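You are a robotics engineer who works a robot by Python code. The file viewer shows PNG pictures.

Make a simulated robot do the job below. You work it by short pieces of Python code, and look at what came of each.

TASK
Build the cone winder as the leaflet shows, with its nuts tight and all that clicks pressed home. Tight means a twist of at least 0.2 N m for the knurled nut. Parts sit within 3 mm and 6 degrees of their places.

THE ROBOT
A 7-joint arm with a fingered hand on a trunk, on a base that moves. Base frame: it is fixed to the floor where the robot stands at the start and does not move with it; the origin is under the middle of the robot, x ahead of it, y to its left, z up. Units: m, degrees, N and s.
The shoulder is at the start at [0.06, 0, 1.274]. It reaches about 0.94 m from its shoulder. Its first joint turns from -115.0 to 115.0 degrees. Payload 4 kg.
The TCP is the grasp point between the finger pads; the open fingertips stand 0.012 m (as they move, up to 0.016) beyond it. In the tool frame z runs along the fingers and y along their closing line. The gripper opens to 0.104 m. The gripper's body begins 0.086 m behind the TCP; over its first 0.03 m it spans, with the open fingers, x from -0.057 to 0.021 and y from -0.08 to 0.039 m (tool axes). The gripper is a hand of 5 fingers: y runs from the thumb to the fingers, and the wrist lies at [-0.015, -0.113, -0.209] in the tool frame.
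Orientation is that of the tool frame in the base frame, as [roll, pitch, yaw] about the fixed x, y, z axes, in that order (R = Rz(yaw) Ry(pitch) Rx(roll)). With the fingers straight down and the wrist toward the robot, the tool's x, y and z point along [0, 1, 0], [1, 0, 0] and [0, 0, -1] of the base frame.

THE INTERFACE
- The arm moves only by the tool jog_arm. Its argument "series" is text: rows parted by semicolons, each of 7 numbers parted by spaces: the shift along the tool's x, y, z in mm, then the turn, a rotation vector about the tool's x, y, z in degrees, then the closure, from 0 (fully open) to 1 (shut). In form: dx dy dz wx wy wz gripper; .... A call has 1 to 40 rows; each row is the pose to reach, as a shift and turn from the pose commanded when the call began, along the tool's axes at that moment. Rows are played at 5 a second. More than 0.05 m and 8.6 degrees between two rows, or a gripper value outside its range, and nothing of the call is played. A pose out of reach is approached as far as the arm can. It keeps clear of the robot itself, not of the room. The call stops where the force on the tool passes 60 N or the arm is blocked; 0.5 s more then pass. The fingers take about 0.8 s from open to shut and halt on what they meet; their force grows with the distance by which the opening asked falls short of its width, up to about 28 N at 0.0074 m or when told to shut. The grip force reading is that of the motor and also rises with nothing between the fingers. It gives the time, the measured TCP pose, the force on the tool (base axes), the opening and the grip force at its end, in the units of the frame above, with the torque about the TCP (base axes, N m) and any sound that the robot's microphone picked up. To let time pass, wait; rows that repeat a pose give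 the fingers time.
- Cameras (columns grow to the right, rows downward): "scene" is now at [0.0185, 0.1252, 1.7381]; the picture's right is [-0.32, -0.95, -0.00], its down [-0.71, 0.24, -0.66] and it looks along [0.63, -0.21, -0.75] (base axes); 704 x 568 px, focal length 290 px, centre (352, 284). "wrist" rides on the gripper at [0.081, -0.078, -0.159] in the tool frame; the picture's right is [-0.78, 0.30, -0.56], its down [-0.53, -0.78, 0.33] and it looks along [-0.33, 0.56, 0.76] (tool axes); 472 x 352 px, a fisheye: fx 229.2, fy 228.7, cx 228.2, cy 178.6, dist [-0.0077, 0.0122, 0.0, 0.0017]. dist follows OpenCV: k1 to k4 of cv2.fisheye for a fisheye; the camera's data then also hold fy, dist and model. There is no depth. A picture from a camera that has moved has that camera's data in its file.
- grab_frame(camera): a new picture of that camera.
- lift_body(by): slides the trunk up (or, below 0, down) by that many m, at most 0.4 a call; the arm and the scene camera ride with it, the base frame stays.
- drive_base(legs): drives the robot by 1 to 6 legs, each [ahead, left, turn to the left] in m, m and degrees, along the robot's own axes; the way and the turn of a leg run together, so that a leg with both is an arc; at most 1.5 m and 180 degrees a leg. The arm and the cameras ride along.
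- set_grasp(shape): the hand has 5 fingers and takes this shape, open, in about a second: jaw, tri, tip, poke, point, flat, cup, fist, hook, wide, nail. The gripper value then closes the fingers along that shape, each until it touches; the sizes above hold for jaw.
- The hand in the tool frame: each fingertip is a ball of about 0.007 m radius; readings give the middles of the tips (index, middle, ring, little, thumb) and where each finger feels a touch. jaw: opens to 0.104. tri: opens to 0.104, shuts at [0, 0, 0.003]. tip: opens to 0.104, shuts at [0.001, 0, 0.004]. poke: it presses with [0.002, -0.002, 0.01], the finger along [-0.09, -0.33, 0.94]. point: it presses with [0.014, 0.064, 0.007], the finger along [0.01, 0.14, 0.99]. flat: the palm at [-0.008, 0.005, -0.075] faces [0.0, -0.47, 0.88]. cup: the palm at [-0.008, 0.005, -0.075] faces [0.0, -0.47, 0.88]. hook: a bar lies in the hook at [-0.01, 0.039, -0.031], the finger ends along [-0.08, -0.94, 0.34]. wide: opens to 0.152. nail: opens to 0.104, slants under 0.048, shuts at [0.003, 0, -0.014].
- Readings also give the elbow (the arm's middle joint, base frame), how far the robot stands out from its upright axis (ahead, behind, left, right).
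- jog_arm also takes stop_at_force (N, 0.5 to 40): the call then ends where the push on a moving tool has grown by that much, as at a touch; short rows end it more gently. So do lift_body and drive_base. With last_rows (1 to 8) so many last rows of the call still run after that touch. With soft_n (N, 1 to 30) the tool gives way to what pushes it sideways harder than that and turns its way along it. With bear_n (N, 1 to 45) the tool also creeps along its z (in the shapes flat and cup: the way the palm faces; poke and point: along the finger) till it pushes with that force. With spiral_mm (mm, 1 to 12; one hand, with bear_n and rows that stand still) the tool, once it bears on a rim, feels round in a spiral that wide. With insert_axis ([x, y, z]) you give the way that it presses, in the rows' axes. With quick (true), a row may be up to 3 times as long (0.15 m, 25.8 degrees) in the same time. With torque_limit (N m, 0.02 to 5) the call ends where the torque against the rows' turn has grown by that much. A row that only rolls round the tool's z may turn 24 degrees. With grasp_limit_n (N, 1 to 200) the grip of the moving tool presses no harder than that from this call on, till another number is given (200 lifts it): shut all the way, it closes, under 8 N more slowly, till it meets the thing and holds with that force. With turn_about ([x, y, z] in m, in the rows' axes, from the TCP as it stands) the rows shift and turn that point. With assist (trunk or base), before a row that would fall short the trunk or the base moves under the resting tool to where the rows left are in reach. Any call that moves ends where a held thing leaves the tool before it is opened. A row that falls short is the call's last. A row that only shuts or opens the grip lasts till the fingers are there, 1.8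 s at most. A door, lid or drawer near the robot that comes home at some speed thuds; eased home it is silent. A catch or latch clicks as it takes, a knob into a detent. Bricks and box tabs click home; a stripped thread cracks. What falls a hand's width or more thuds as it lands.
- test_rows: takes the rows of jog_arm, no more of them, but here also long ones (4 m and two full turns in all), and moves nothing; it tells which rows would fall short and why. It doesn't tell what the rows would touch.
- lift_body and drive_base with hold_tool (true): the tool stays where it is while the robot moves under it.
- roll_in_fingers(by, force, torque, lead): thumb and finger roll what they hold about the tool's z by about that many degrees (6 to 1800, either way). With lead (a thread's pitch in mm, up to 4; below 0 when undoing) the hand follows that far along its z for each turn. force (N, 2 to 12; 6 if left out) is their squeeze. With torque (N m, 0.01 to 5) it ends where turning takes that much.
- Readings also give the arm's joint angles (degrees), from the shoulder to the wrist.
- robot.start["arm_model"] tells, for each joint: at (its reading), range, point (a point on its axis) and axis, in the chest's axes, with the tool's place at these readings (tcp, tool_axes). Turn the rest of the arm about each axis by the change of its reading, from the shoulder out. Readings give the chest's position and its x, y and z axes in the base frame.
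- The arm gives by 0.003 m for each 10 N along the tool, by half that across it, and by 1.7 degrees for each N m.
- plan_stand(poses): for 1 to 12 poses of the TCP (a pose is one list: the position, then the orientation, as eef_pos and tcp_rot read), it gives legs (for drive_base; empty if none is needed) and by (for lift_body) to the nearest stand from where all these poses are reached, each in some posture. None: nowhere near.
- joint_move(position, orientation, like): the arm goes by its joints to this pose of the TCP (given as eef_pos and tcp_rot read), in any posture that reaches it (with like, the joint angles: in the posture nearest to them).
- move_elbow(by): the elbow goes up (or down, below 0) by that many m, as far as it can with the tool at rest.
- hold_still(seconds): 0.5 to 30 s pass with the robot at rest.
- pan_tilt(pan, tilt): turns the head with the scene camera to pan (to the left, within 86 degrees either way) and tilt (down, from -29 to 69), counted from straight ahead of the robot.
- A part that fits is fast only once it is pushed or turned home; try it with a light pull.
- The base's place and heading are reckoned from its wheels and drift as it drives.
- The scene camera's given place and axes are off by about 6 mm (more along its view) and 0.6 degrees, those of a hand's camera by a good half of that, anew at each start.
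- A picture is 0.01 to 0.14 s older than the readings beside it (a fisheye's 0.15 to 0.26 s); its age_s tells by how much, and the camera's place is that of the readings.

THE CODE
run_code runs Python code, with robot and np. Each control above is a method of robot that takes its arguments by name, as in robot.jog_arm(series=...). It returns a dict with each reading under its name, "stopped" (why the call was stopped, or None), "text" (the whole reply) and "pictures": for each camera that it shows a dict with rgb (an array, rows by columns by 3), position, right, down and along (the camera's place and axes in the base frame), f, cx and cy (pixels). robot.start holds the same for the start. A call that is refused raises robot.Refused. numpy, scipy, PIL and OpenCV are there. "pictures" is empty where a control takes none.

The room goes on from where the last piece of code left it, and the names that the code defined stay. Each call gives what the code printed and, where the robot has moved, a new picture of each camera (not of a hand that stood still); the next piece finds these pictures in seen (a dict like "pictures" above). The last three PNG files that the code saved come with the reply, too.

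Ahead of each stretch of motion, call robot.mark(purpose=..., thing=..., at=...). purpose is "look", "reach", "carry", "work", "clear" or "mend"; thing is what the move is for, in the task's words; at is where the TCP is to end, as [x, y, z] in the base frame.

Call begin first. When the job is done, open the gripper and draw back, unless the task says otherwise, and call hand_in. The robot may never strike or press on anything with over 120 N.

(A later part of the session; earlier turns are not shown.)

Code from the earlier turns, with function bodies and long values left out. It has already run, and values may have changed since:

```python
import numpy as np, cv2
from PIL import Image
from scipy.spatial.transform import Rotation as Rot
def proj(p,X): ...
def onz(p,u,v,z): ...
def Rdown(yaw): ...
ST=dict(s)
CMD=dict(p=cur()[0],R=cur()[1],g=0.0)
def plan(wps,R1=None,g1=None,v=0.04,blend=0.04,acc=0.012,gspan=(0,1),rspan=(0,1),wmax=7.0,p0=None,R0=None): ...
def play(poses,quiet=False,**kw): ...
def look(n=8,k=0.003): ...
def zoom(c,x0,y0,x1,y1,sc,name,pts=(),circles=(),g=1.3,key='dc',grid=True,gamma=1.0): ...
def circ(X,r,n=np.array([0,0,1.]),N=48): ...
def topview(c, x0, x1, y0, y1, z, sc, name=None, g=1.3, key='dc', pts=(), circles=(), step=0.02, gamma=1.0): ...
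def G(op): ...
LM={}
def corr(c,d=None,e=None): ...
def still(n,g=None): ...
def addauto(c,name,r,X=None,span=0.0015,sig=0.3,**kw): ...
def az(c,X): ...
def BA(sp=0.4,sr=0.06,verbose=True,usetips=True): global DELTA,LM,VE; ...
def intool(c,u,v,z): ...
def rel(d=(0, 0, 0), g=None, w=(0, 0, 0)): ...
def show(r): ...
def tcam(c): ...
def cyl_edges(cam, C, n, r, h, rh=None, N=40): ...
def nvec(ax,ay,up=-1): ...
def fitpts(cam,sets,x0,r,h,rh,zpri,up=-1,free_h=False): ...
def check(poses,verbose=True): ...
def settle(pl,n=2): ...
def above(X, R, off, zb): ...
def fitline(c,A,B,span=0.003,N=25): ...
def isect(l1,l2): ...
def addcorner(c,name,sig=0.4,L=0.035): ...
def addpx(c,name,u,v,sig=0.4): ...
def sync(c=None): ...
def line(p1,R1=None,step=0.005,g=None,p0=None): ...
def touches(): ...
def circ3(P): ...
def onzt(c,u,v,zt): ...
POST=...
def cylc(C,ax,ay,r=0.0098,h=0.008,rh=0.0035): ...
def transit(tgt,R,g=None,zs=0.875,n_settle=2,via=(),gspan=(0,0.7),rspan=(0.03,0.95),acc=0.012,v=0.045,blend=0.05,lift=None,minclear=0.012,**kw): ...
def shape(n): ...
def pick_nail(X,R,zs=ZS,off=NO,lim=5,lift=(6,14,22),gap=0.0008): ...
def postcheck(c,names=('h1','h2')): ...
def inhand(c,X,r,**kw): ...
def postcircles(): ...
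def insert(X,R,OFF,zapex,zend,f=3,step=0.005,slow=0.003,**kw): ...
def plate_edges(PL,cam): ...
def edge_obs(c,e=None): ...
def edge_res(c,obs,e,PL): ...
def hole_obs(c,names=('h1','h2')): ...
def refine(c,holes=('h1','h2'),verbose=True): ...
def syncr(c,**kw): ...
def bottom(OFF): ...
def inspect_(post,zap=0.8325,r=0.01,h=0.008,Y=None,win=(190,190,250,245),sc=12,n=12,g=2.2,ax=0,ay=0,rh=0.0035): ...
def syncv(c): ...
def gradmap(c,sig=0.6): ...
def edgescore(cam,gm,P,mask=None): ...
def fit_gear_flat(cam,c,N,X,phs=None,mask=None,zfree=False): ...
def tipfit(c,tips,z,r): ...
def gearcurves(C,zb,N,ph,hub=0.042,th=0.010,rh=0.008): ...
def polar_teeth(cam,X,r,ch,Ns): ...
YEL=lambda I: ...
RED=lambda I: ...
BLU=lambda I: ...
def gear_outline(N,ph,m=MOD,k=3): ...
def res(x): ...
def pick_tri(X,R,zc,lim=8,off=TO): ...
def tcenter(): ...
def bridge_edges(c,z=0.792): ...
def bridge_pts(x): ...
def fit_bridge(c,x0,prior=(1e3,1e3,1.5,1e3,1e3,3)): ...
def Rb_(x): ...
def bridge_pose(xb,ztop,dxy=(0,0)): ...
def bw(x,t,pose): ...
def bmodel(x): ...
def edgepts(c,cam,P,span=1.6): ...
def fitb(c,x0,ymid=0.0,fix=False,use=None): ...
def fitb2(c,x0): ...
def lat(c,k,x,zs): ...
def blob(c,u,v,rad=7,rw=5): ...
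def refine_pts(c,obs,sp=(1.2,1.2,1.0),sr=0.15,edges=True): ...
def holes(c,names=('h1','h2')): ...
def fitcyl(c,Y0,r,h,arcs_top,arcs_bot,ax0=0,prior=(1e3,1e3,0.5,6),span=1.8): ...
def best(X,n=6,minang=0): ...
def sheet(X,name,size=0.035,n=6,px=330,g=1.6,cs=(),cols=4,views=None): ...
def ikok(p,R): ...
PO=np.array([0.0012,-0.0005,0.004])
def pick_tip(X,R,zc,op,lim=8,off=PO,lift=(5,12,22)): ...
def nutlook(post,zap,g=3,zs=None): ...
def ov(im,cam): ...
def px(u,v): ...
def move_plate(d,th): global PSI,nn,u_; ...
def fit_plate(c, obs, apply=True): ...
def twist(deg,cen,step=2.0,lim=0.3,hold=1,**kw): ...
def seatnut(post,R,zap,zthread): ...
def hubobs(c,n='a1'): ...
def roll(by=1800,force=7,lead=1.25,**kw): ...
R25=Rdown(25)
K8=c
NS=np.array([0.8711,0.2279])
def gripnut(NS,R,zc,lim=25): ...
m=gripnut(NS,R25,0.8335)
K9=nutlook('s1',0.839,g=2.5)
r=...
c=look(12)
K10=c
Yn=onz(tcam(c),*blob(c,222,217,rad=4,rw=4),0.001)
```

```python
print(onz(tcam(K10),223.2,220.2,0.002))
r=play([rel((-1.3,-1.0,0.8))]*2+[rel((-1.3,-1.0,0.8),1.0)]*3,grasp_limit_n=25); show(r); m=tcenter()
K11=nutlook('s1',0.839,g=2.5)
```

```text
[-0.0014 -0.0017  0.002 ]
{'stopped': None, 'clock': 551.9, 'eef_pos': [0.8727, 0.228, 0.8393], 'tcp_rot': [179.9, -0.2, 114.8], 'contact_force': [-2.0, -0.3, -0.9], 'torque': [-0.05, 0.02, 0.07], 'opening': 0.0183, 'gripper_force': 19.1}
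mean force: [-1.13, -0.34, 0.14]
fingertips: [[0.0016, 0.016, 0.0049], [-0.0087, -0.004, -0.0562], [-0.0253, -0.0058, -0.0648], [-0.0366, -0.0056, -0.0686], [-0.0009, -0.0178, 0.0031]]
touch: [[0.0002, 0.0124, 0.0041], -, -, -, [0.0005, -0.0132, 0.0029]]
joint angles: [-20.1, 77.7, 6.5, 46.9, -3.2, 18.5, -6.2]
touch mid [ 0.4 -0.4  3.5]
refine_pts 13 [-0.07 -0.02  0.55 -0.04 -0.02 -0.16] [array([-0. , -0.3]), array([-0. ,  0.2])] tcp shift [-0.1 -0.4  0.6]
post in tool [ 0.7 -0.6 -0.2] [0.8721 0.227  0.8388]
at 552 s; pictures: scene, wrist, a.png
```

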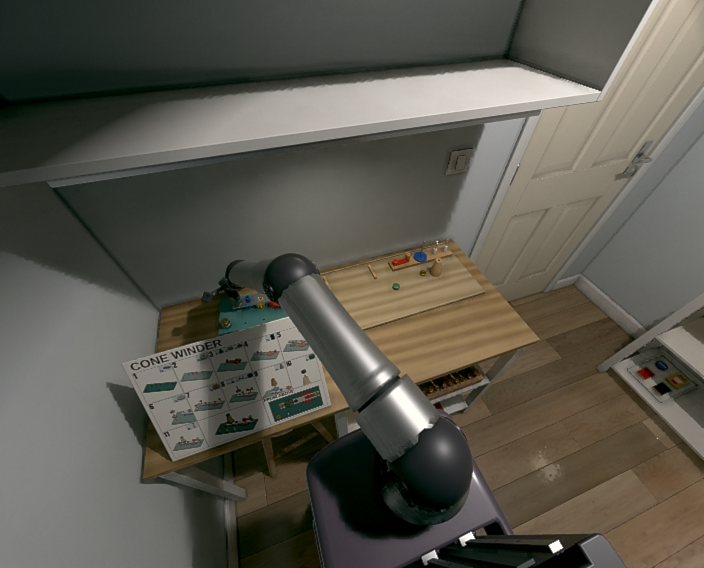

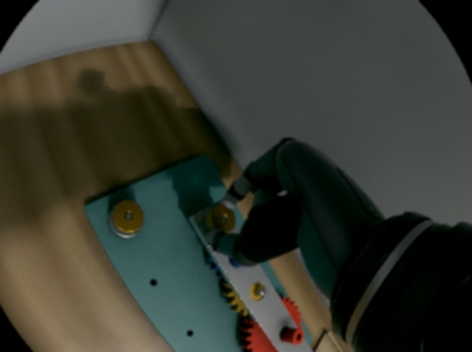

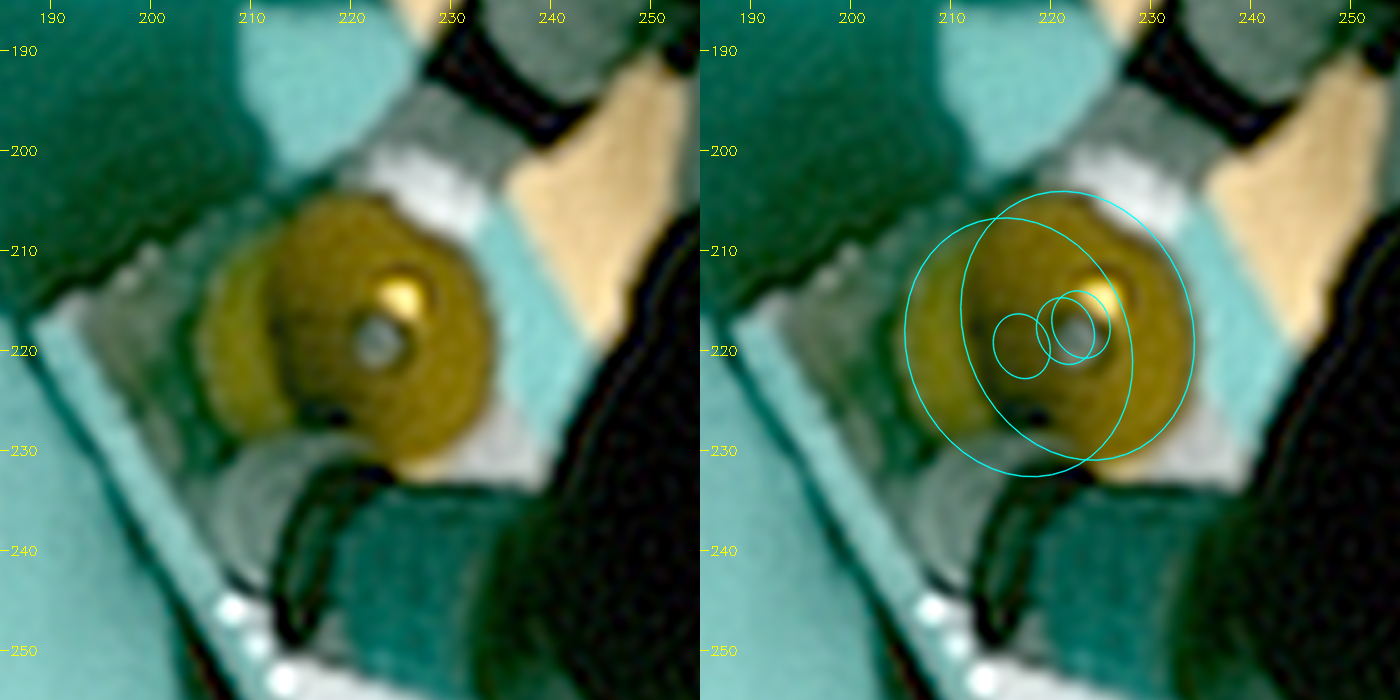

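```python
robot.mark(purpose='work',thing='knurled nut',at=[0.872,0.227,0.839])
r=twist(30,m,step=1.5,lim=0.27)
K12=nutlook('s1',0.839,g=2.5)
```

```text
rows 20 leaflet clear 0.044 ik err 0.0000 q [-37.  81. -25.  45.   4.  26.  38.]
{'stopped': None, 'clock': 556.3, 'eef_pos': [0.8723, 0.2275, 0.8394], 'tcp_rot': [-179.8, -0.1, 85.0], 'contact_force': [-4.3, 0.0, 0.7], 'torque': [-0.01, -0.02, 0.14], 'opening': 0.0168, 'gripper_force': 25.2}
clock: 556.3
eef_pos: [0.8723, 0.2275, 0.8394]
tcp_rot: [-179.8, -0.1, 85.0]
contact_force: [-4.3, 0.0, 0.7]
torque: [-0.01, -0.02, 0.14]
opening: 0.0168
gripper_force: 25.2
shape: tip
fingertips: [[0.0016, 0.016, 0.0049], [-0.0085, -0.0013, -0.0579], [-0.0257, -0.0049, -0.0662], [-0.0362, -0.0049, -0.0705], [-0.0002, -0.0174, 0.0025]]
touch: [[-0.0004, 0.0119, 0.0037], -, -, -, [0.0004, -0.013, 0.0037]]
joint angles: [-37.3, 80.4, -24.7, 45.0, 3.0, 25.8, 38.5]
elbow: [0.4656, 0.1506, 1.2312]
joints allow a turn about the tool's z of: [40.0, -70.0]
trunk travel left (down, up): [-0.753, 0.237]
robot x, y, heading: [0.1187, -0.038, -3.5]
stands out: [0.78, 0.276, 0.357, 0.276]
chest position: [0.1212, -0.0373, 1.1717]
chest axes: [[0.9981, -0.0608, -0.002], [0.0608, 0.9981, -0.002], [0.0021, 0.0019, 1.0]]
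head pan, tilt: [-18.8, 48.4]
refine_pts 28 [-0.46 -0.73  0.24 -0.03  0.03  0.65] [array([ 0. , -0.2]), array([0.1, 0.1])] tcp shift [0.4 0.  0.2]
post in tool [ 1.5 -0.6 -0.2] [0.8717 0.2259 0.8388]
at 556 s; pictures: scene, wrist, a.png
```

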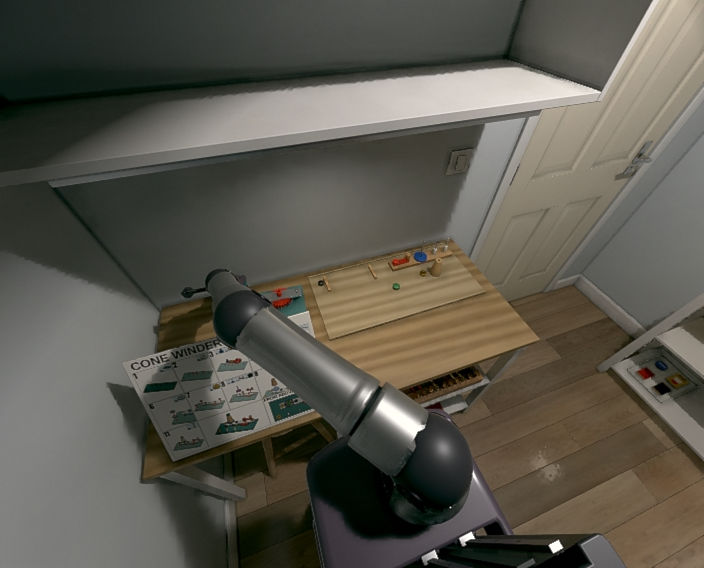

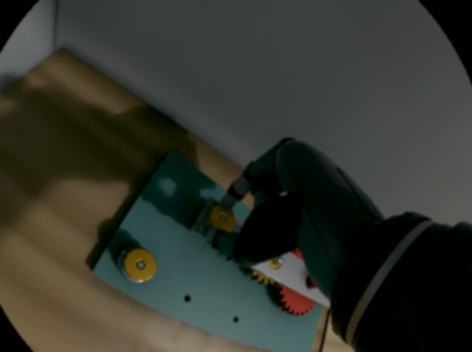

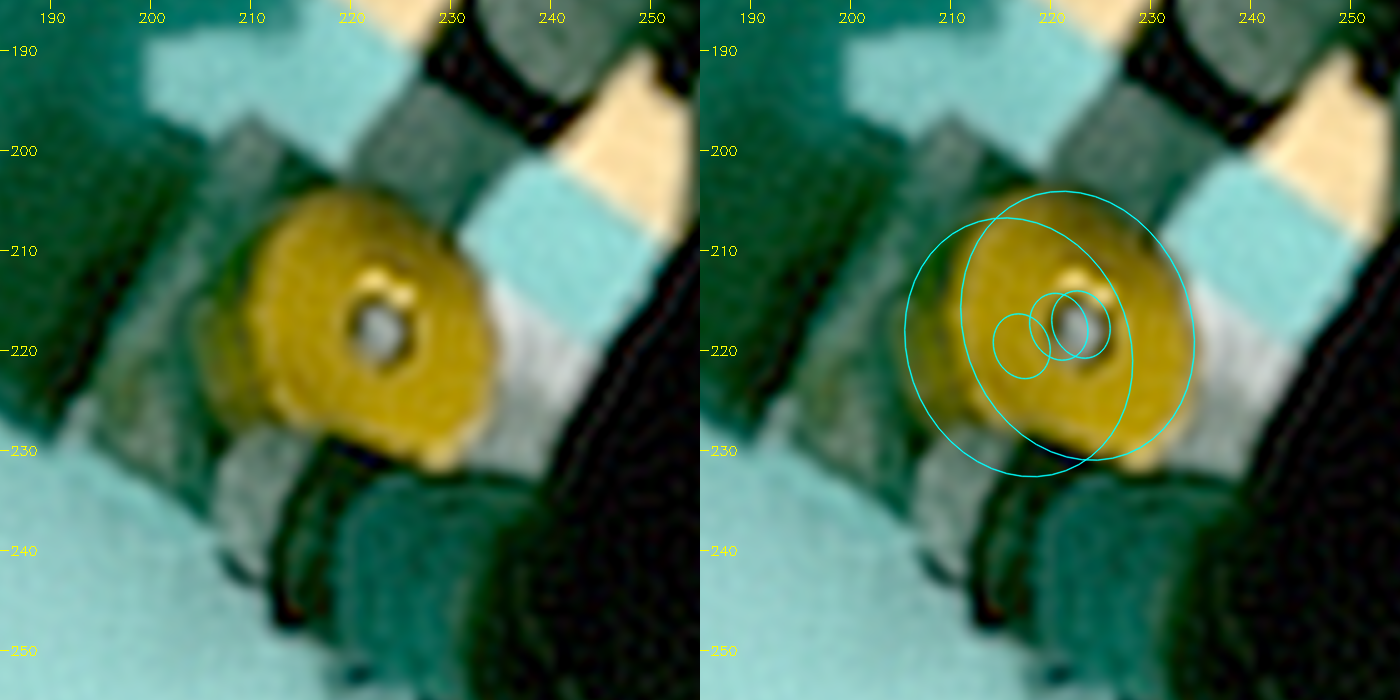

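```python
pl=[(CMD['p']+[-0.0008,0,0],CMD['R'],1.0)]; 
def twist(deg,cen,step=2.0,lim=0.3,hold=1,shift=(0,0,0),minclear=0.025,**kw):
    cen=np.r_[cen[0],cen[1],0]; C=CMD['p']+CMD['R']@cen+np.array(shift); pl=[]
    for a in np.linspace(0,deg,int(np.ceil(abs(deg)/step))+1)[1:]:
        R=CMD['R']@Rot.from_rotvec([0,0,np.radians(a)]).as_matrix(); pl.append((C-R@cen,R,CMD['g']))
    d,e=check(pl); assert d>minclear and e<0.001
    r=play(pl+[pl[-1]]*hold,torque_limit=lim,**kw); show(r); return r
r=twist(15,(0,-0.0005),step=1.5,lim=0.17,shift=(-0.0008,0,0))
K13=nutlook('s1',0.839,g=2.5)
```

```text
rows 10 leaflet clear 0.032 ik err 0.0001 q [-41.  85. -34.  39.   4.  37.  57.]
{'stopped': None, 'clock': 558.7, 'eef_pos': [0.8713, 0.2268, 0.8395], 'tcp_rot': [-179.7, 0.1, 70.4], 'contact_force': [0.7, -1.9, 0.6], 'torque': [0.0, -0.03, 0.16], 'opening': 0.0168, 'gripper_force': 24.9}
fingertips: [[0.0016, 0.016, 0.0049], [-0.0085, -0.0013, -0.0579], [-0.0257, -0.0049, -0.0662], [-0.0362, -0.0049, -0.0705], [-0.0014, -0.0164, 0.0032]]
touch: [[-0.0009, 0.0116, 0.0038], -, -, -, [0.0012, -0.0134, 0.0035]]
joint angles: [-41.1, 84.6, -34.0, 38.7, 4.1, 37.0, 57.2]
refine_pts 22 [ 0.51 -2.44  0.22 -0.21  0.03  0.47] [array([-0. , -0.3]), array([ 0.2, -0. ])] tcp shift [ 1.3 -2.6  0.6]
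post in tool [ 1.6 -0.3 -0.8] [0.871  0.2258 0.8382]
at 559 s; pictures: scene, wrist, a.png
```

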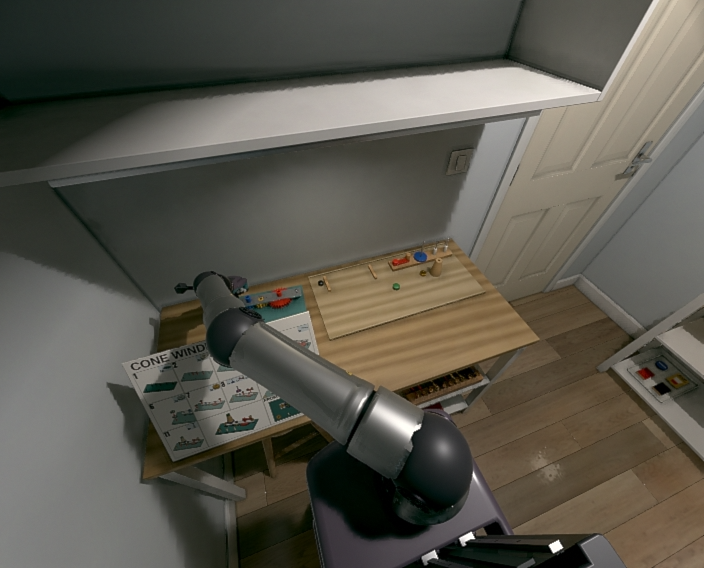

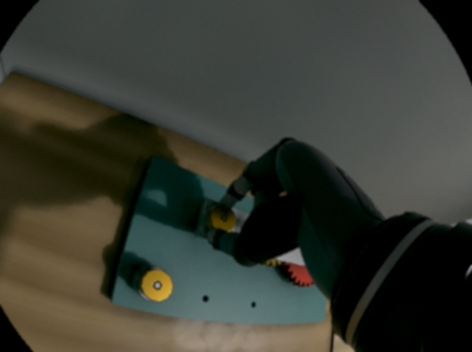

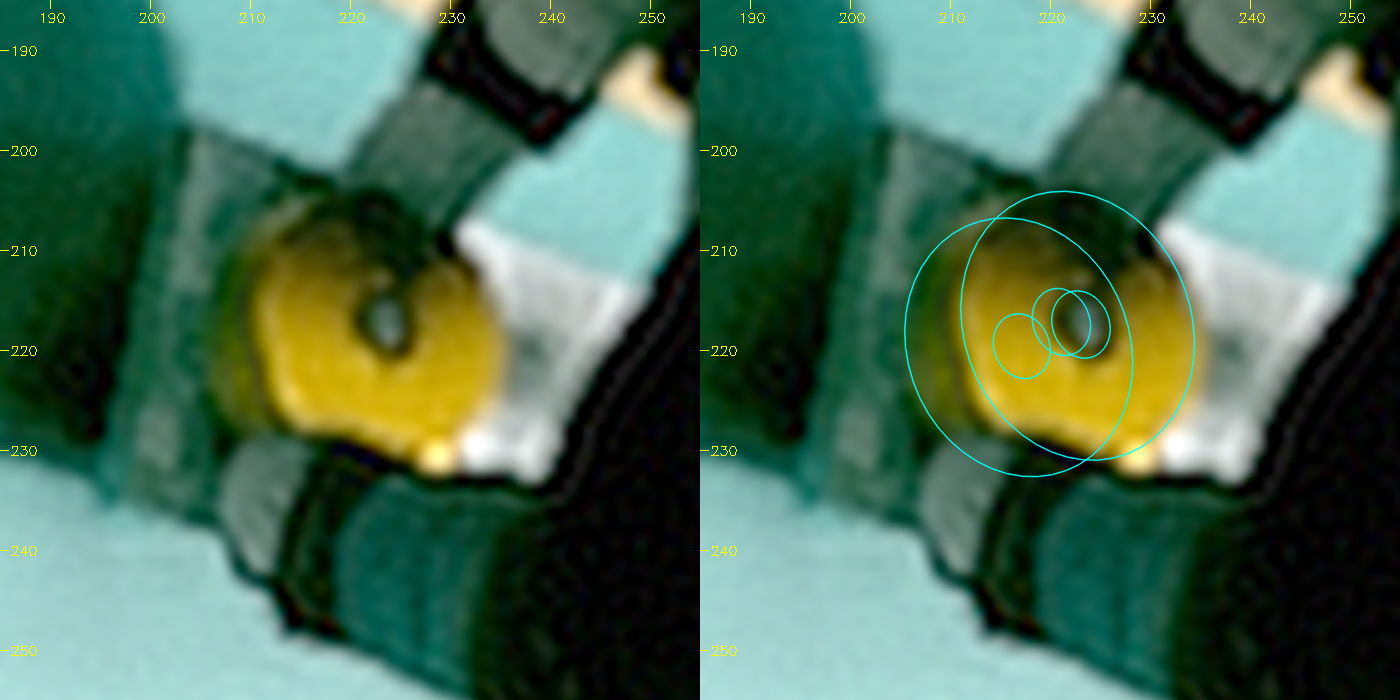

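```python
def regrip(deg,cen,shift=(0,0,0),up=0.0008):
    cen=np.r_[cen[0],cen[1],0]; C=CMD['p']+CMD['R']@cen; pl=[(CMD['p'],CMD['R'],G(0.034))]; n=int(np.ceil(abs(deg)/8))
    for k in range(1,n+1):
        R=CMD['R']@Rot.from_rotvec([0,0,np.radians(deg*k/n)]).as_matrix(); pl.append((C-R@cen+np.array(shift)*k/n+[0,0,up*(k<n)],R,G(0.034)))
    p,R,_=pl[-1]; pl+=[pl[-1]]+[(p,R,1.0)]*3; check(pl)
    r=play(pl); show(r); return tcenter()
m=regrip(-45,(0,-0.0005),shift=(0.0005,0,0))
K14=nutlook('s1',0.839,g=2.5)
```

```text
rows 11 leaflet clear 0.033 ik err 0.0001 q [-20.  78.   7.  47.  -3.  19.  -7.]
{'stopped': None, 'clock': 563.4, 'eef_pos': [0.8701, 0.23, 0.8387], 'tcp_rot': [-179.8, -0.2, 114.9], 'contact_force': [-2.8, 3.5, -0.9], 'torque': [0.02, 0.03, 0.1], 'opening': 0.0168, 'gripper_force': 25.4}
mean force: [-0.17, 1.0, 0.17]
fingertips: [[0.0017, 0.0141, 0.0042], [-0.0086, -0.0037, -0.0573], [-0.0246, -0.0057, -0.0638], [-0.0372, -0.0059, -0.0701], [-0.0026, -0.0178, 0.0031]]
touch: [[0.0013, 0.0102, 0.0038], -, -, -, [-0.002, -0.0134, 0.0031]]
joint angles: [-20.1, 77.7, 6.8, 46.8, -2.8, 19.0, -6.7]
touch mid [-0.4 -1.6  3.4]
refine_pts 11 [ 0.09 -0.2   0.74  0.01 -0.02 -0.17] [array([ 0.1, -0.2]), array([-0. ,  0.3])] tcp shift [ 0.  -0.5  0.8]
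post in tool [-2.7 -0.6  0.6] [0.8707 0.2301 0.8396]
at 563 s; pictures: scene, wrist, a.png
```

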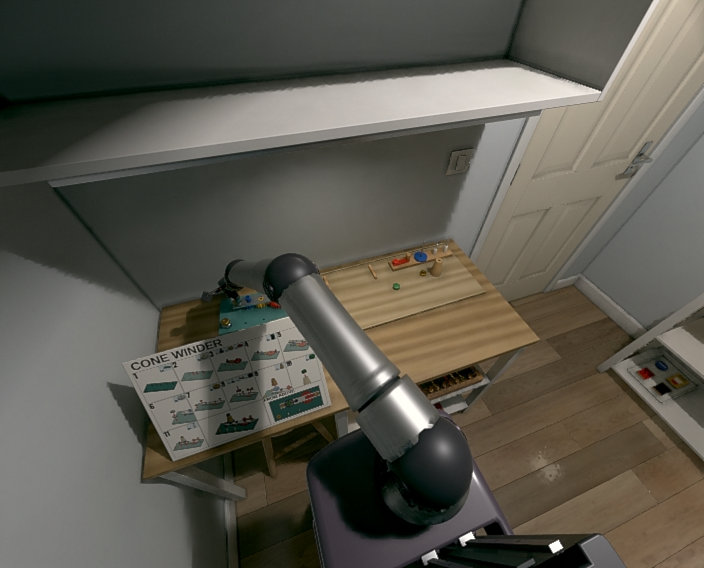

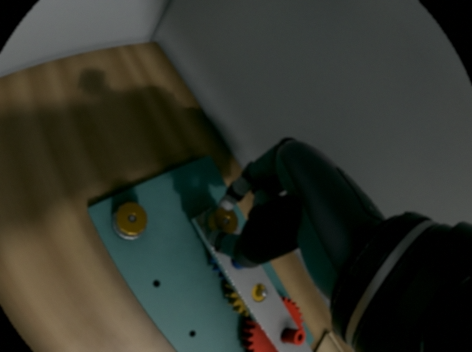

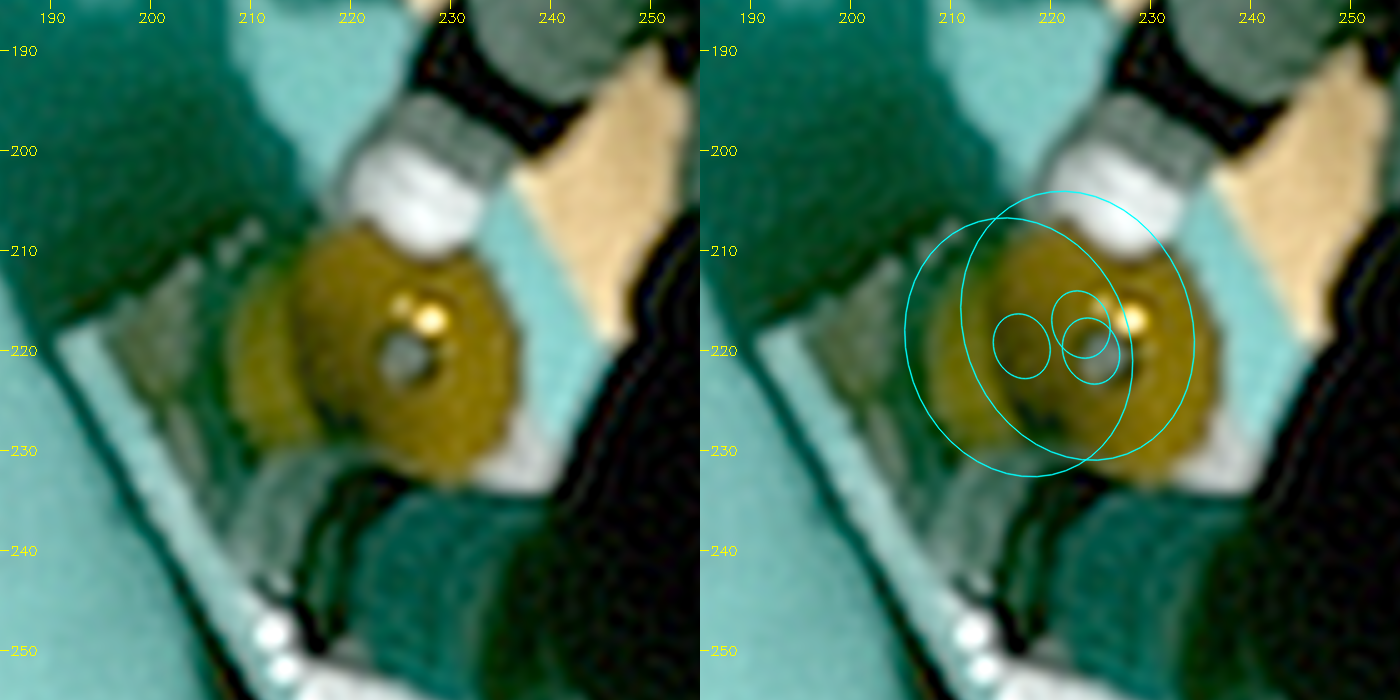

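```python
print(onz(tcam(K14),226.2,220.0,0.0005),CMD['p'])
r=play([rel((0,0,0),G(0.031)),rel((-1.8,-0.6,0),G(0.031)),rel((-1.8,-0.6,0),G(0.031))]+[rel((-1.8,-0.6,0),1.0)]*4); show(r); m=tcenter()
K15=nutlook('s1',0.839,g=2.5)
```

```text
[-0.0034 -0.0008  0.0005] [0.8701 0.23   0.8387]
{'stopped': None, 'clock': 567.6, 'eef_pos': [0.8741, 0.2222, 0.8375], 'tcp_rot': [180.0, 0.3, 114.7], 'contact_force': [3.0, -3.9, -0.3], 'torque': [-0.03, 0.0, -0.05], 'opening': 0.0179, 'gripper_force': 24.8}
mean force: [1.39, -1.64, 0.04]
fingertips: [[0.0014, 0.016, 0.0035], [-0.0085, -0.0031, -0.058], [-0.0246, -0.0057, -0.0638], [-0.0355, -0.0065, -0.07], [0.0016, -0.0154, 0.0014]]
touch: [[0.0025, 0.0125, 0.0039], -, -, -, [0.0021, -0.0109, 0.0017]]
joint angles: [-20.0, 77.5, 6.1, 47.4, -2.9, 18.3, -6.4]
touch mid [2.3 0.8 2.8]
refine_pts 10 [-0.09 -0.86  0.48 -0.03  0.01 -0.1 ] [array([ 0.1, -0.1]), array([-0. ,  0.2])] tcp shift [-0.2 -1.1  0.5]
post in tool [ 5.4  0.6 -0.5] [0.8729 0.2223 0.8386]
at 568 s; pictures: scene, wrist, a.png
```

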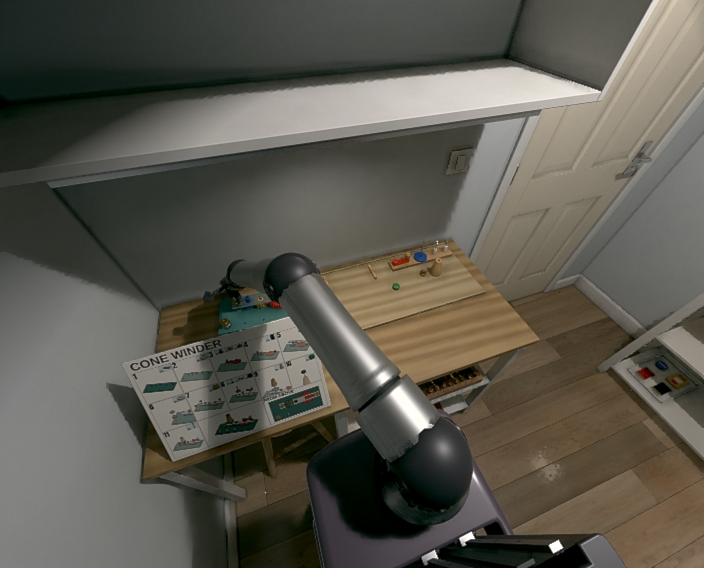

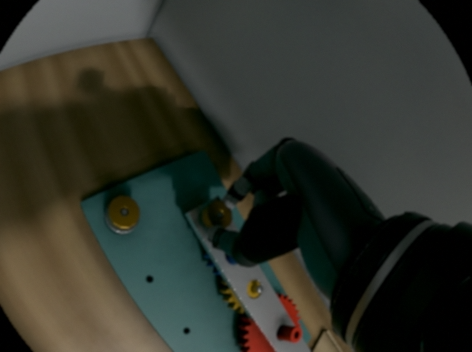

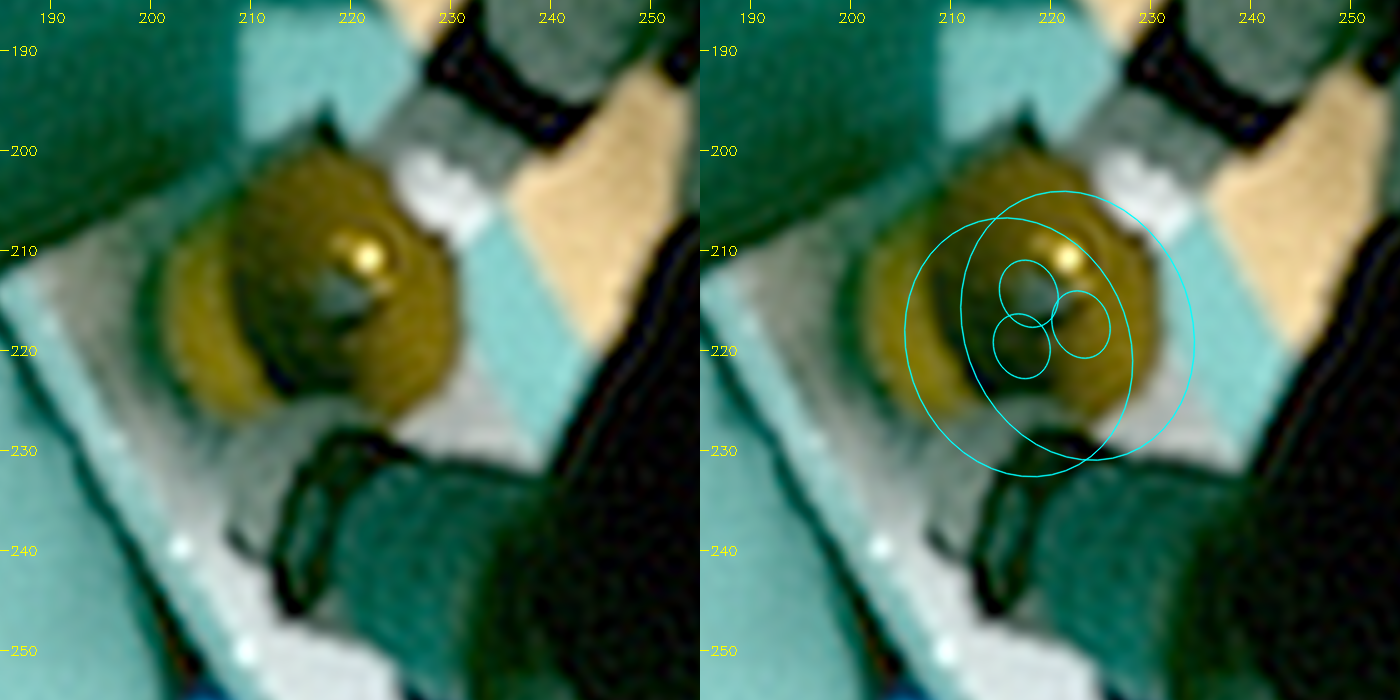

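```python
r=play([rel((0,0,0),G(0.031)),rel((1.2,0.2,-0.5),G(0.031)),rel((1.2,0.2,-0.5),G(0.031)),rel((1.2,0.2,-0.5),G(0.031))],grasp_limit_n=8); show(r)
K16=nutlook('s1',0.839,g=2.5)
```

```text
{'stopped': None, 'clock': 569.7, 'eef_pos': [0.8722, 0.2269, 0.8394], 'tcp_rot': [-179.9, 0.3, 114.7], 'contact_force': [-0.1, 1.1, 0.0], 'torque': [0.02, 0.04, 0.01], 'opening': 0.0326, 'gripper_force': 0.0}
mean force: [-0.22, -0.07, -0.09]
fingertips: [[-0.0002, 0.023, 0.0042], [-0.009, -0.0041, -0.0475], [-0.0252, -0.0066, -0.0559], [-0.0361, -0.0078, -0.062], [0.0003, -0.0236, 0.0029]]
joint angles: [-20.4, 77.3, 5.8, 47.4, -2.9, 18.6, -5.9]
refine_pts 11 [ 0.66 -0.67 -0.21  0.02 -0.01 -0.16] [array([ 0.1, -0.1]), array([-0. ,  0.1])] tcp shift [ 0.6 -0.9 -0.2]
post in tool [1.6 0.2 1.4] [0.8718 0.2259 0.8404]
at 570 s; pictures: scene, wrist, a.png
```

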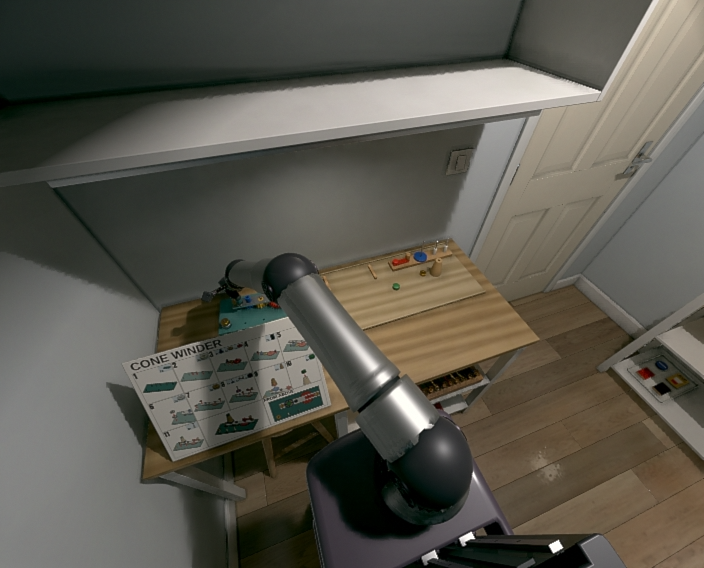

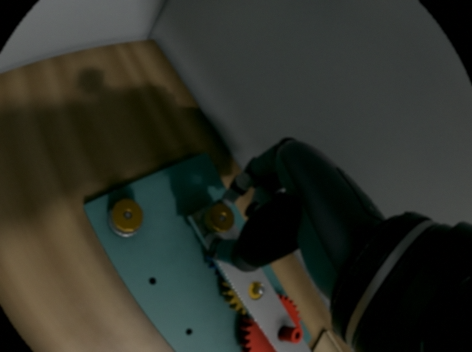

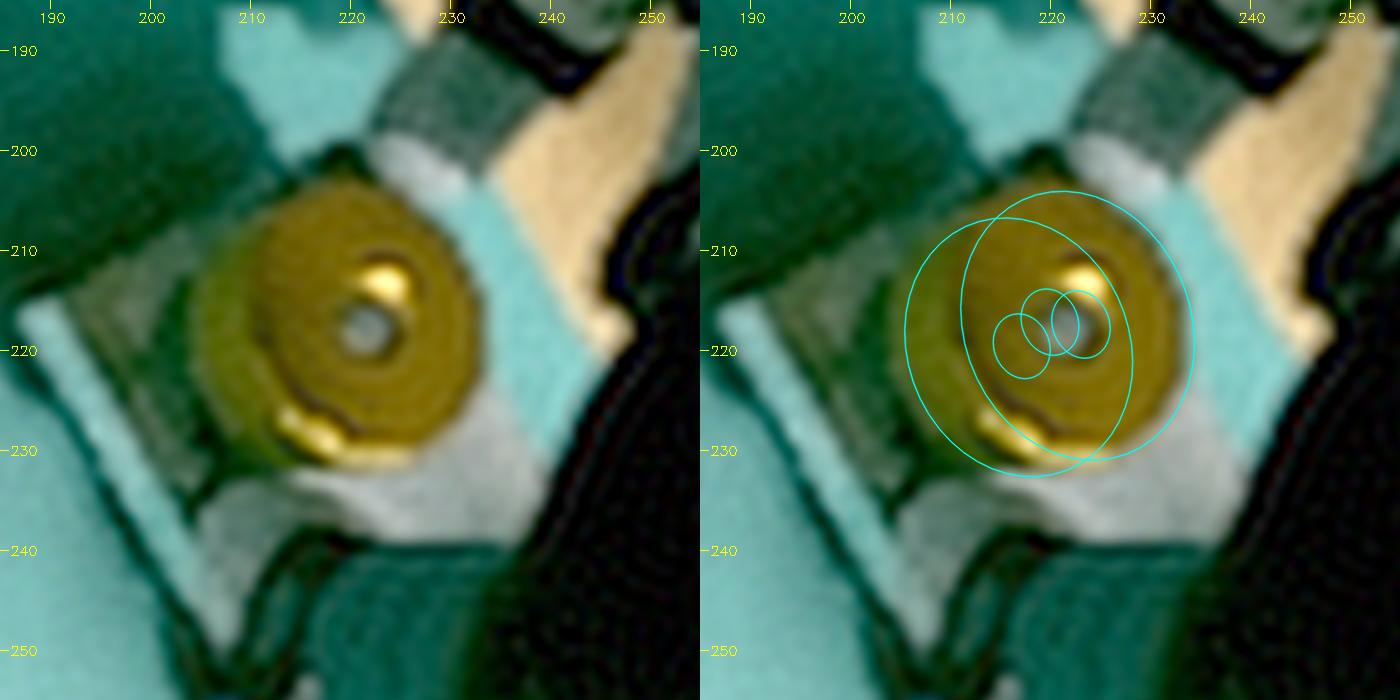

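```python
sync(K16); CMD['R']=R25
r=play([rel((0.7,0.4,0.6))]+[rel((0.7,0.4,0.6),1.0)]*3,grasp_limit_n=8); m=tcenter(); print(r['mean force'])
r=play(still(2),grasp_limit_n=22); show(r); m=tcenter()
if abs(m[0])<0.0013:
    r=twist(45,m,step=2.0,lim=0.26)
K17=nutlook('s1',0.839,g=2.5)
```

```text
{'stopped': None, 'clock': 571.3, 'eef_pos': [0.8711, 0.2283, 0.8405], 'tcp_rot': [-179.9, 0.3, 114.8], 'contact_force': [0.6, 0.3, 0.3], 'torque': [0.01, -0.01, 0.02], 'opening': 0.0234, 'gripper_force': 8.0}
touch mid [ 0.  -0.4  3. ]
[0.4, 0.42, 0.1]
{'stopped': None, 'clock': 572.1, 'eef_pos': [0.8712, 0.2287, 0.8407], 'tcp_rot': [-180.0, 0.4, 114.9], 'contact_force': [0.1, 1.8, -0.4], 'torque': [0.01, 0.0, 0.09], 'opening': 0.0193, 'gripper_force': 22.1}
mean force: [0.46, 0.78, 0.19]
fingertips: [[-0.0002, 0.0168, 0.0033], [-0.0081, -0.0024, -0.0583], [-0.0248, -0.0045, -0.065], [-0.0361, -0.0063, -0.0701], [-0.0007, -0.0186, 0.0018]]
touch: [[-0.0011, 0.0122, 0.0041], -, -, -, [-0.0004, -0.0143, 0.0018]]
joint angles: [-20.5, 77.4, 5.9, 47.1, -2.9, 18.6, -6.0]
touch mid [-0.8 -1.   3. ]
rows 23 leaflet clear 0.032 ik err 0.0000 q [-42.  85. -35.  39.   6.  37.  57.]
{'stopped': None, 'clock': 577.1, 'eef_pos': [0.872, 0.2258, 0.8394], 'tcp_rot': [179.9, 0.1, 70.3], 'contact_force': [-2.6, -1.8, 1.2], 'torque': [-0.03, 0.0, 0.22], 'opening': 0.018, 'gripper_force': 22.3}
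fingertips: [[0.0023, 0.0137, 0.0042], [-0.0081, -0.0024, -0.0583], [-0.0248, -0.004, -0.0642], [-0.0361, -0.0063, -0.0701], [0.0004, -0.0182, 0.0031]]
touch: [[0.0011, 0.0116, 0.0044], -, -, -, [0.001, -0.0132, 0.0026]]
joint angles: [-41.1, 84.8, -34.7, 38.5, 4.9, 37.0, 56.8]
refine_pts 20 [-0.19 -1.82  0.19 -0.13  0.07  0.71] [array([-0. , -0.3]), array([ 0.2, -0.1])] tcp shift [ 0.9 -1.6  0.4]
post in tool [ 2.8 -1.8  0. ] [0.872  0.2242 0.839 ]
at 577 s; pictures: scene, wrist, a.png
```

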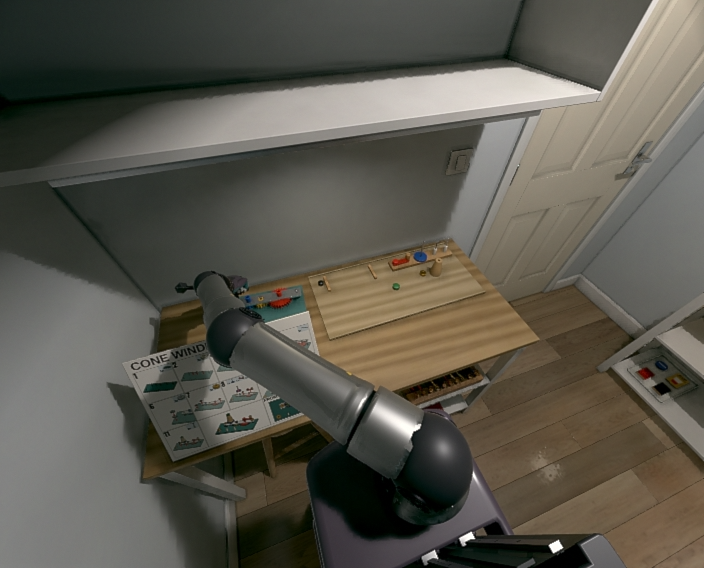

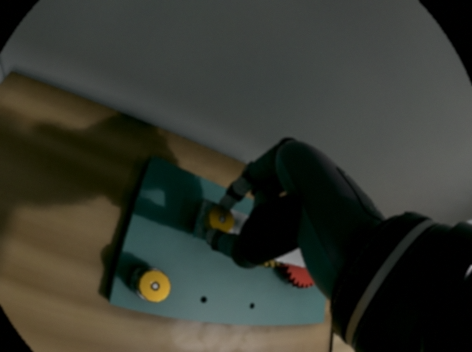

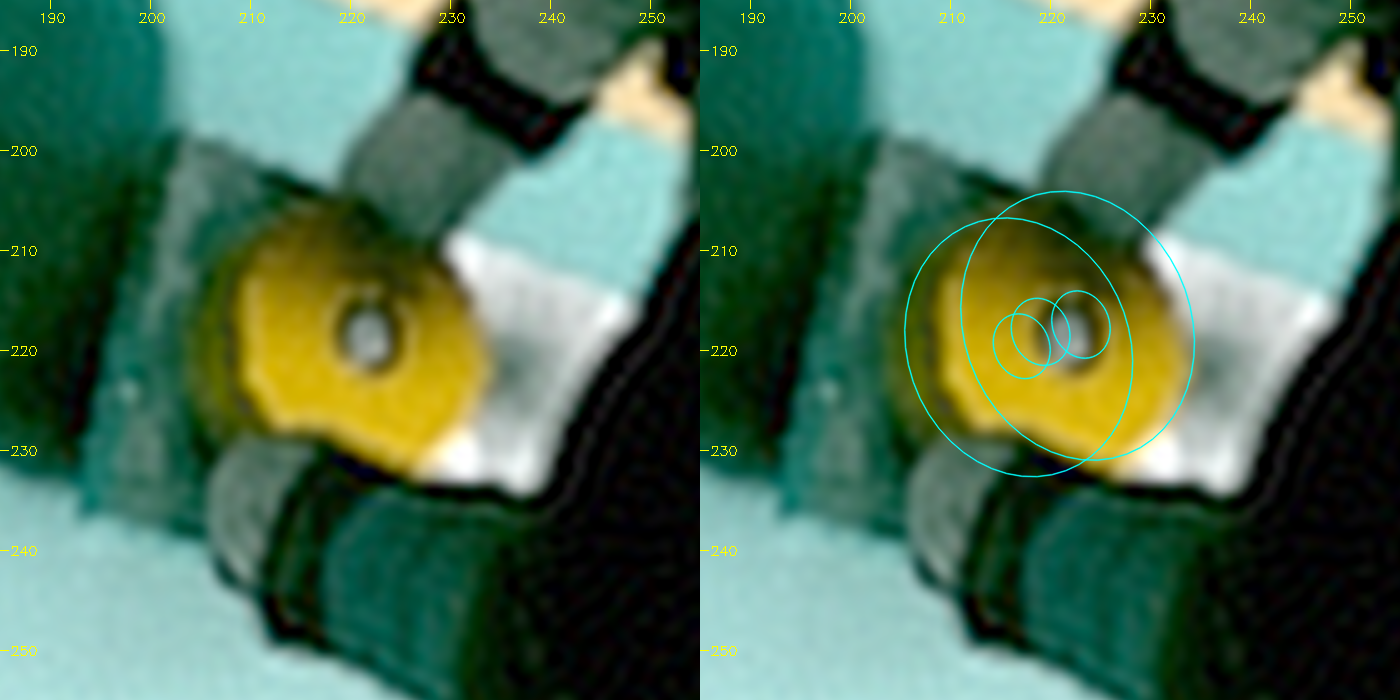

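```python
T=[]
for i in range(12):
    r=robot.grab_frame(camera='wrist'); 
    if 'torque' in r: T.append(r['torque']+r['contact_force'])
print(r['text']); print(np.array(T))
Image.fromarray(np.hstack([topview(corr(v,None,v['e']),POST['s1'][0]-.02,POST['s1'][0]+.02,POST['s1'][1]-.02,POST['s1'][1]+.02,0.8385,8,None,g=2,gamma=0.7,step=0) for v in (K12,K13,K16,K17)])).save('a.png')
```

```text
taken
[]
at 577 s; pictures: a.png
```

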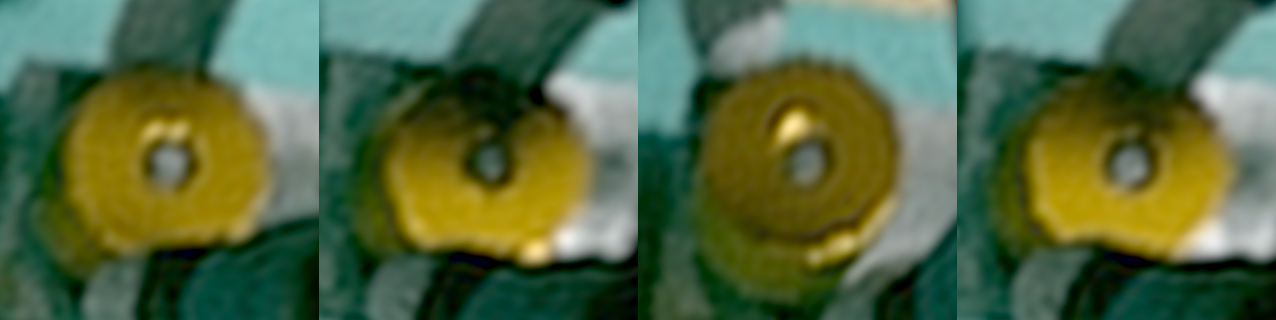

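```python
def regrip(deg,cen,shift=(0,0,0),up=0.0008,f=22):
    cen=np.r_[cen[0],cen[1],0]; C=CMD['p']+CMD['R']@cen; pl=[(CMD['p'],CMD['R'],G(0.033))]; n=int(np.ceil(abs(deg)/8))
    for k in range(1,n+1):
        R=CMD['R']@Rot.from_rotvec([0,0,np.radians(deg*k/n)]).as_matrix(); pl.append((C-R@cen+np.array(shift)*k/n+[0,0,up*(k<n)],R,G(0.033)))
    p,R,_=pl[-1]; pl+=[pl[-1]]+[(p,R,1.0)]*2; check(pl)
    r=play(pl,grasp_limit_n=8,quiet=True); m=tcenter()
    if abs(m[0])>0.0012: return None
    r=play(still(1),grasp_limit_n=f); print(r['touch']); return tcenter()
m0=m.copy(); m=regrip(-45,m0,f=24)
if m is not None and abs(m[0])<0.0016:
    r=twist(45,(0,-0.0007),step=2.0,lim=0.27)
K18=nutlook('s1',0.839,g=2.5)
```

```text
rows 10 leaflet clear 0.032 ik err 0.0001 q [-20.  78.   6.  47.  -2.  19.  -7.]
touch mid [ 0.7 -0.7  3.1]
{'stopped': None, 'clock': 582.4, 'eef_pos': [0.871, 0.2279, 0.8381], 'tcp_rot': [-179.9, -0.2, 114.6], 'contact_force': [0.7, 0.9, -0.1], 'torque': [0.0, 0.01, 0.0], 'opening': 0.0173, 'gripper_force': 23.8}
[[0.0004, 0.0122, 0.0037], None, None, None, [0.0007, -0.0127, 0.003]]
touch mid [ 0.6 -0.2  3.4]
rows 23 leaflet clear 0.031 ik err 0.0000 q [-42.  85. -36.  39.   6.  37.  57.]
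{'stopped': 'stopped in row 23: the torque grew by the amount asked; the commanded pose is now the measured one', 'clock': 588.5, 'eef_pos': [0.8713, 0.2281, 0.8382], 'tcp_rot': [-179.8, 0.0, 74.6], 'contact_force': [-0.2, -0.4, -0.1], 'torque': [0.0, 0.0, 0.23], 'opening': 0.0163, 'gripper_force': 24.4}
fingertips: [[0.0004, 0.016, 0.0037], [-0.0083, -0.0027, -0.0597], [-0.0253, -0.0047, -0.0651], [-0.0373, -0.0044, -0.0708], [-0.0004, -0.0175, 0.0036]]
touch: [[-0.0008, 0.0119, 0.0044], -, -, -, [-0.0002, -0.0132, 0.0029]]
joint angles: [-40.7, 83.5, -32.7, 40.7, 5.3, 33.5, 51.6]
stopped in row 23: the torque grew by the amount asked; the commanded pose is now the measured one
refine_pts 22 [ 3.24  0.64 -0.22 -0.03 -0.07 -1.59] [array([-0.2,  0.1]), array([0.1, 1. ])] tcp shift [ 0.7 -1.  -0.1]
post in tool [ 0.3 -0.7 -0.7] [0.8718 0.2269 0.8383]
at 589 s; pictures: scene, wrist, a.png
```

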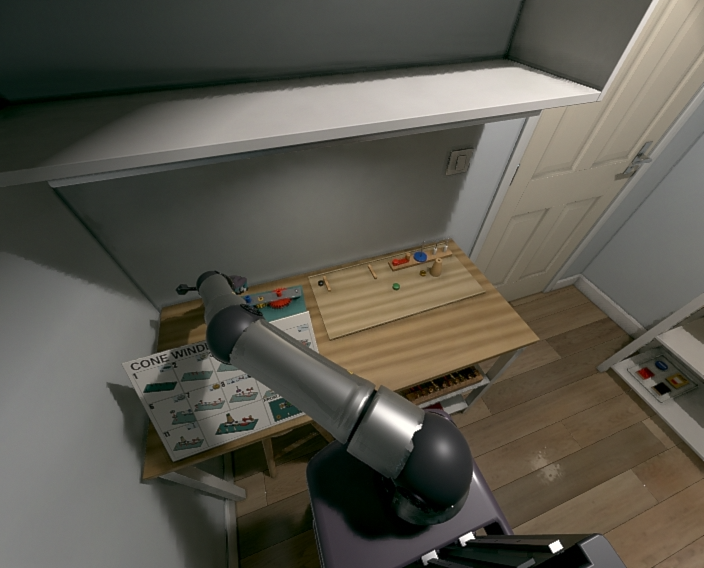

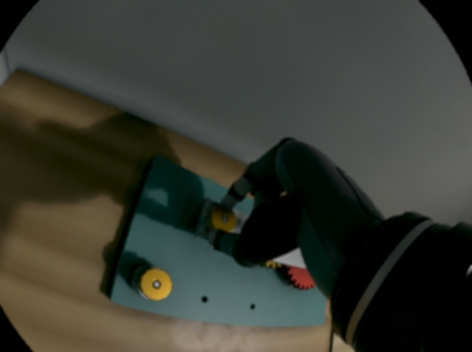

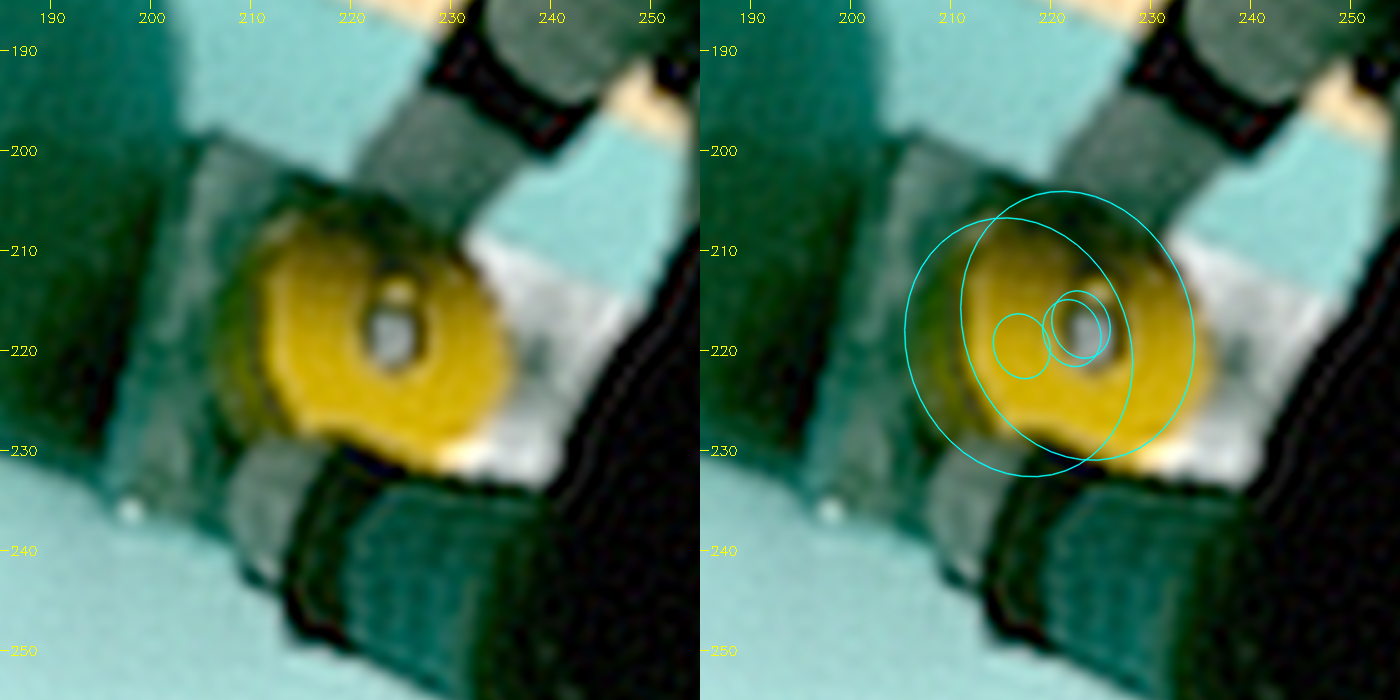

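```python
robot.mark(purpose='clear',thing='knurled nut',at=[0.84,0.15,0.89])
p0=CMD['p'].copy(); R=CMD['R']
r=play(still(1,G(0.036))+[(p0+[0,0,0.003],R,G(0.036))],quiet=True,grasp_limit_n=8)
R30=Rdown(30)
pl=plan([p0+[0,0,0.05],[0.83,0.12,0.895]],Rdown(5),G(0.038),blend=0.03,rspan=(0.25,1)); print(check(pl))
r=play(settle(pl,2))
c=look(12); K19=c
cc=corr(c); ob=holes(c)+hubobs(c); print(ob)
x=fit_plate(c,ob+[(np.r_[POST['s3'],0.8255],*proj(cc,np.r_[POST['s3'],0.8255]),50)],apply=False)
Image.fromarray(zoom(cc,0,60,330,330,4,None,g=1.8,gamma=0.8,circles=[circ(np.r_[POST[k],z],0.012) for k,z in(('s1',0.8385),('s3',0.8255))]+[circ(LM[k],0.003) for k in('h1','h2')]+[circ(np.r_[POST[k],0.8465],0.008) for k in('a1','a3')])).save('a.png')
```

```text
rows 7 leaflet clear 0.044 ik err 0.0001 q [-23.  60.  -9.  74.  -0.  10.  13.]
(np.float64(0.04413763306495641), np.float64(6.730844820989459e-05))
{'stopped': None, 'clock': 591.9, 'eef_pos': [0.8295, 0.119, 0.8964], 'tcp_rot': [180.0, -0.2, 94.6], 'contact_force': [-0.3, 1.3, 0.1], 'torque': [0.02, 0.03, 0.02], 'opening': 0.0382, 'gripper_force': 0.1}
[(array([0.7969, 0.2176, 0.7961]), np.float64(99.2503424921061), np.float64(211.04168300476596), 0.25), (array([0.7875, 0.1563, 0.7962]), np.float64(139.5922880977015), np.float64(247.64824958415988), 0.25), (array([0.8654, 0.1875, 0.8465]), np.float64(162.35161348189462), np.float64(166.06859529220006), 0.8)]
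plate [-1.49 -1.34  1.14 -0.42] [array([-0.1, -0.1]), array([0.1, 0.2]), array([ 0.2, -0.8]), array([-1.1,  4. ])]
at 592 s; pictures: scene, wrist, a.png
```

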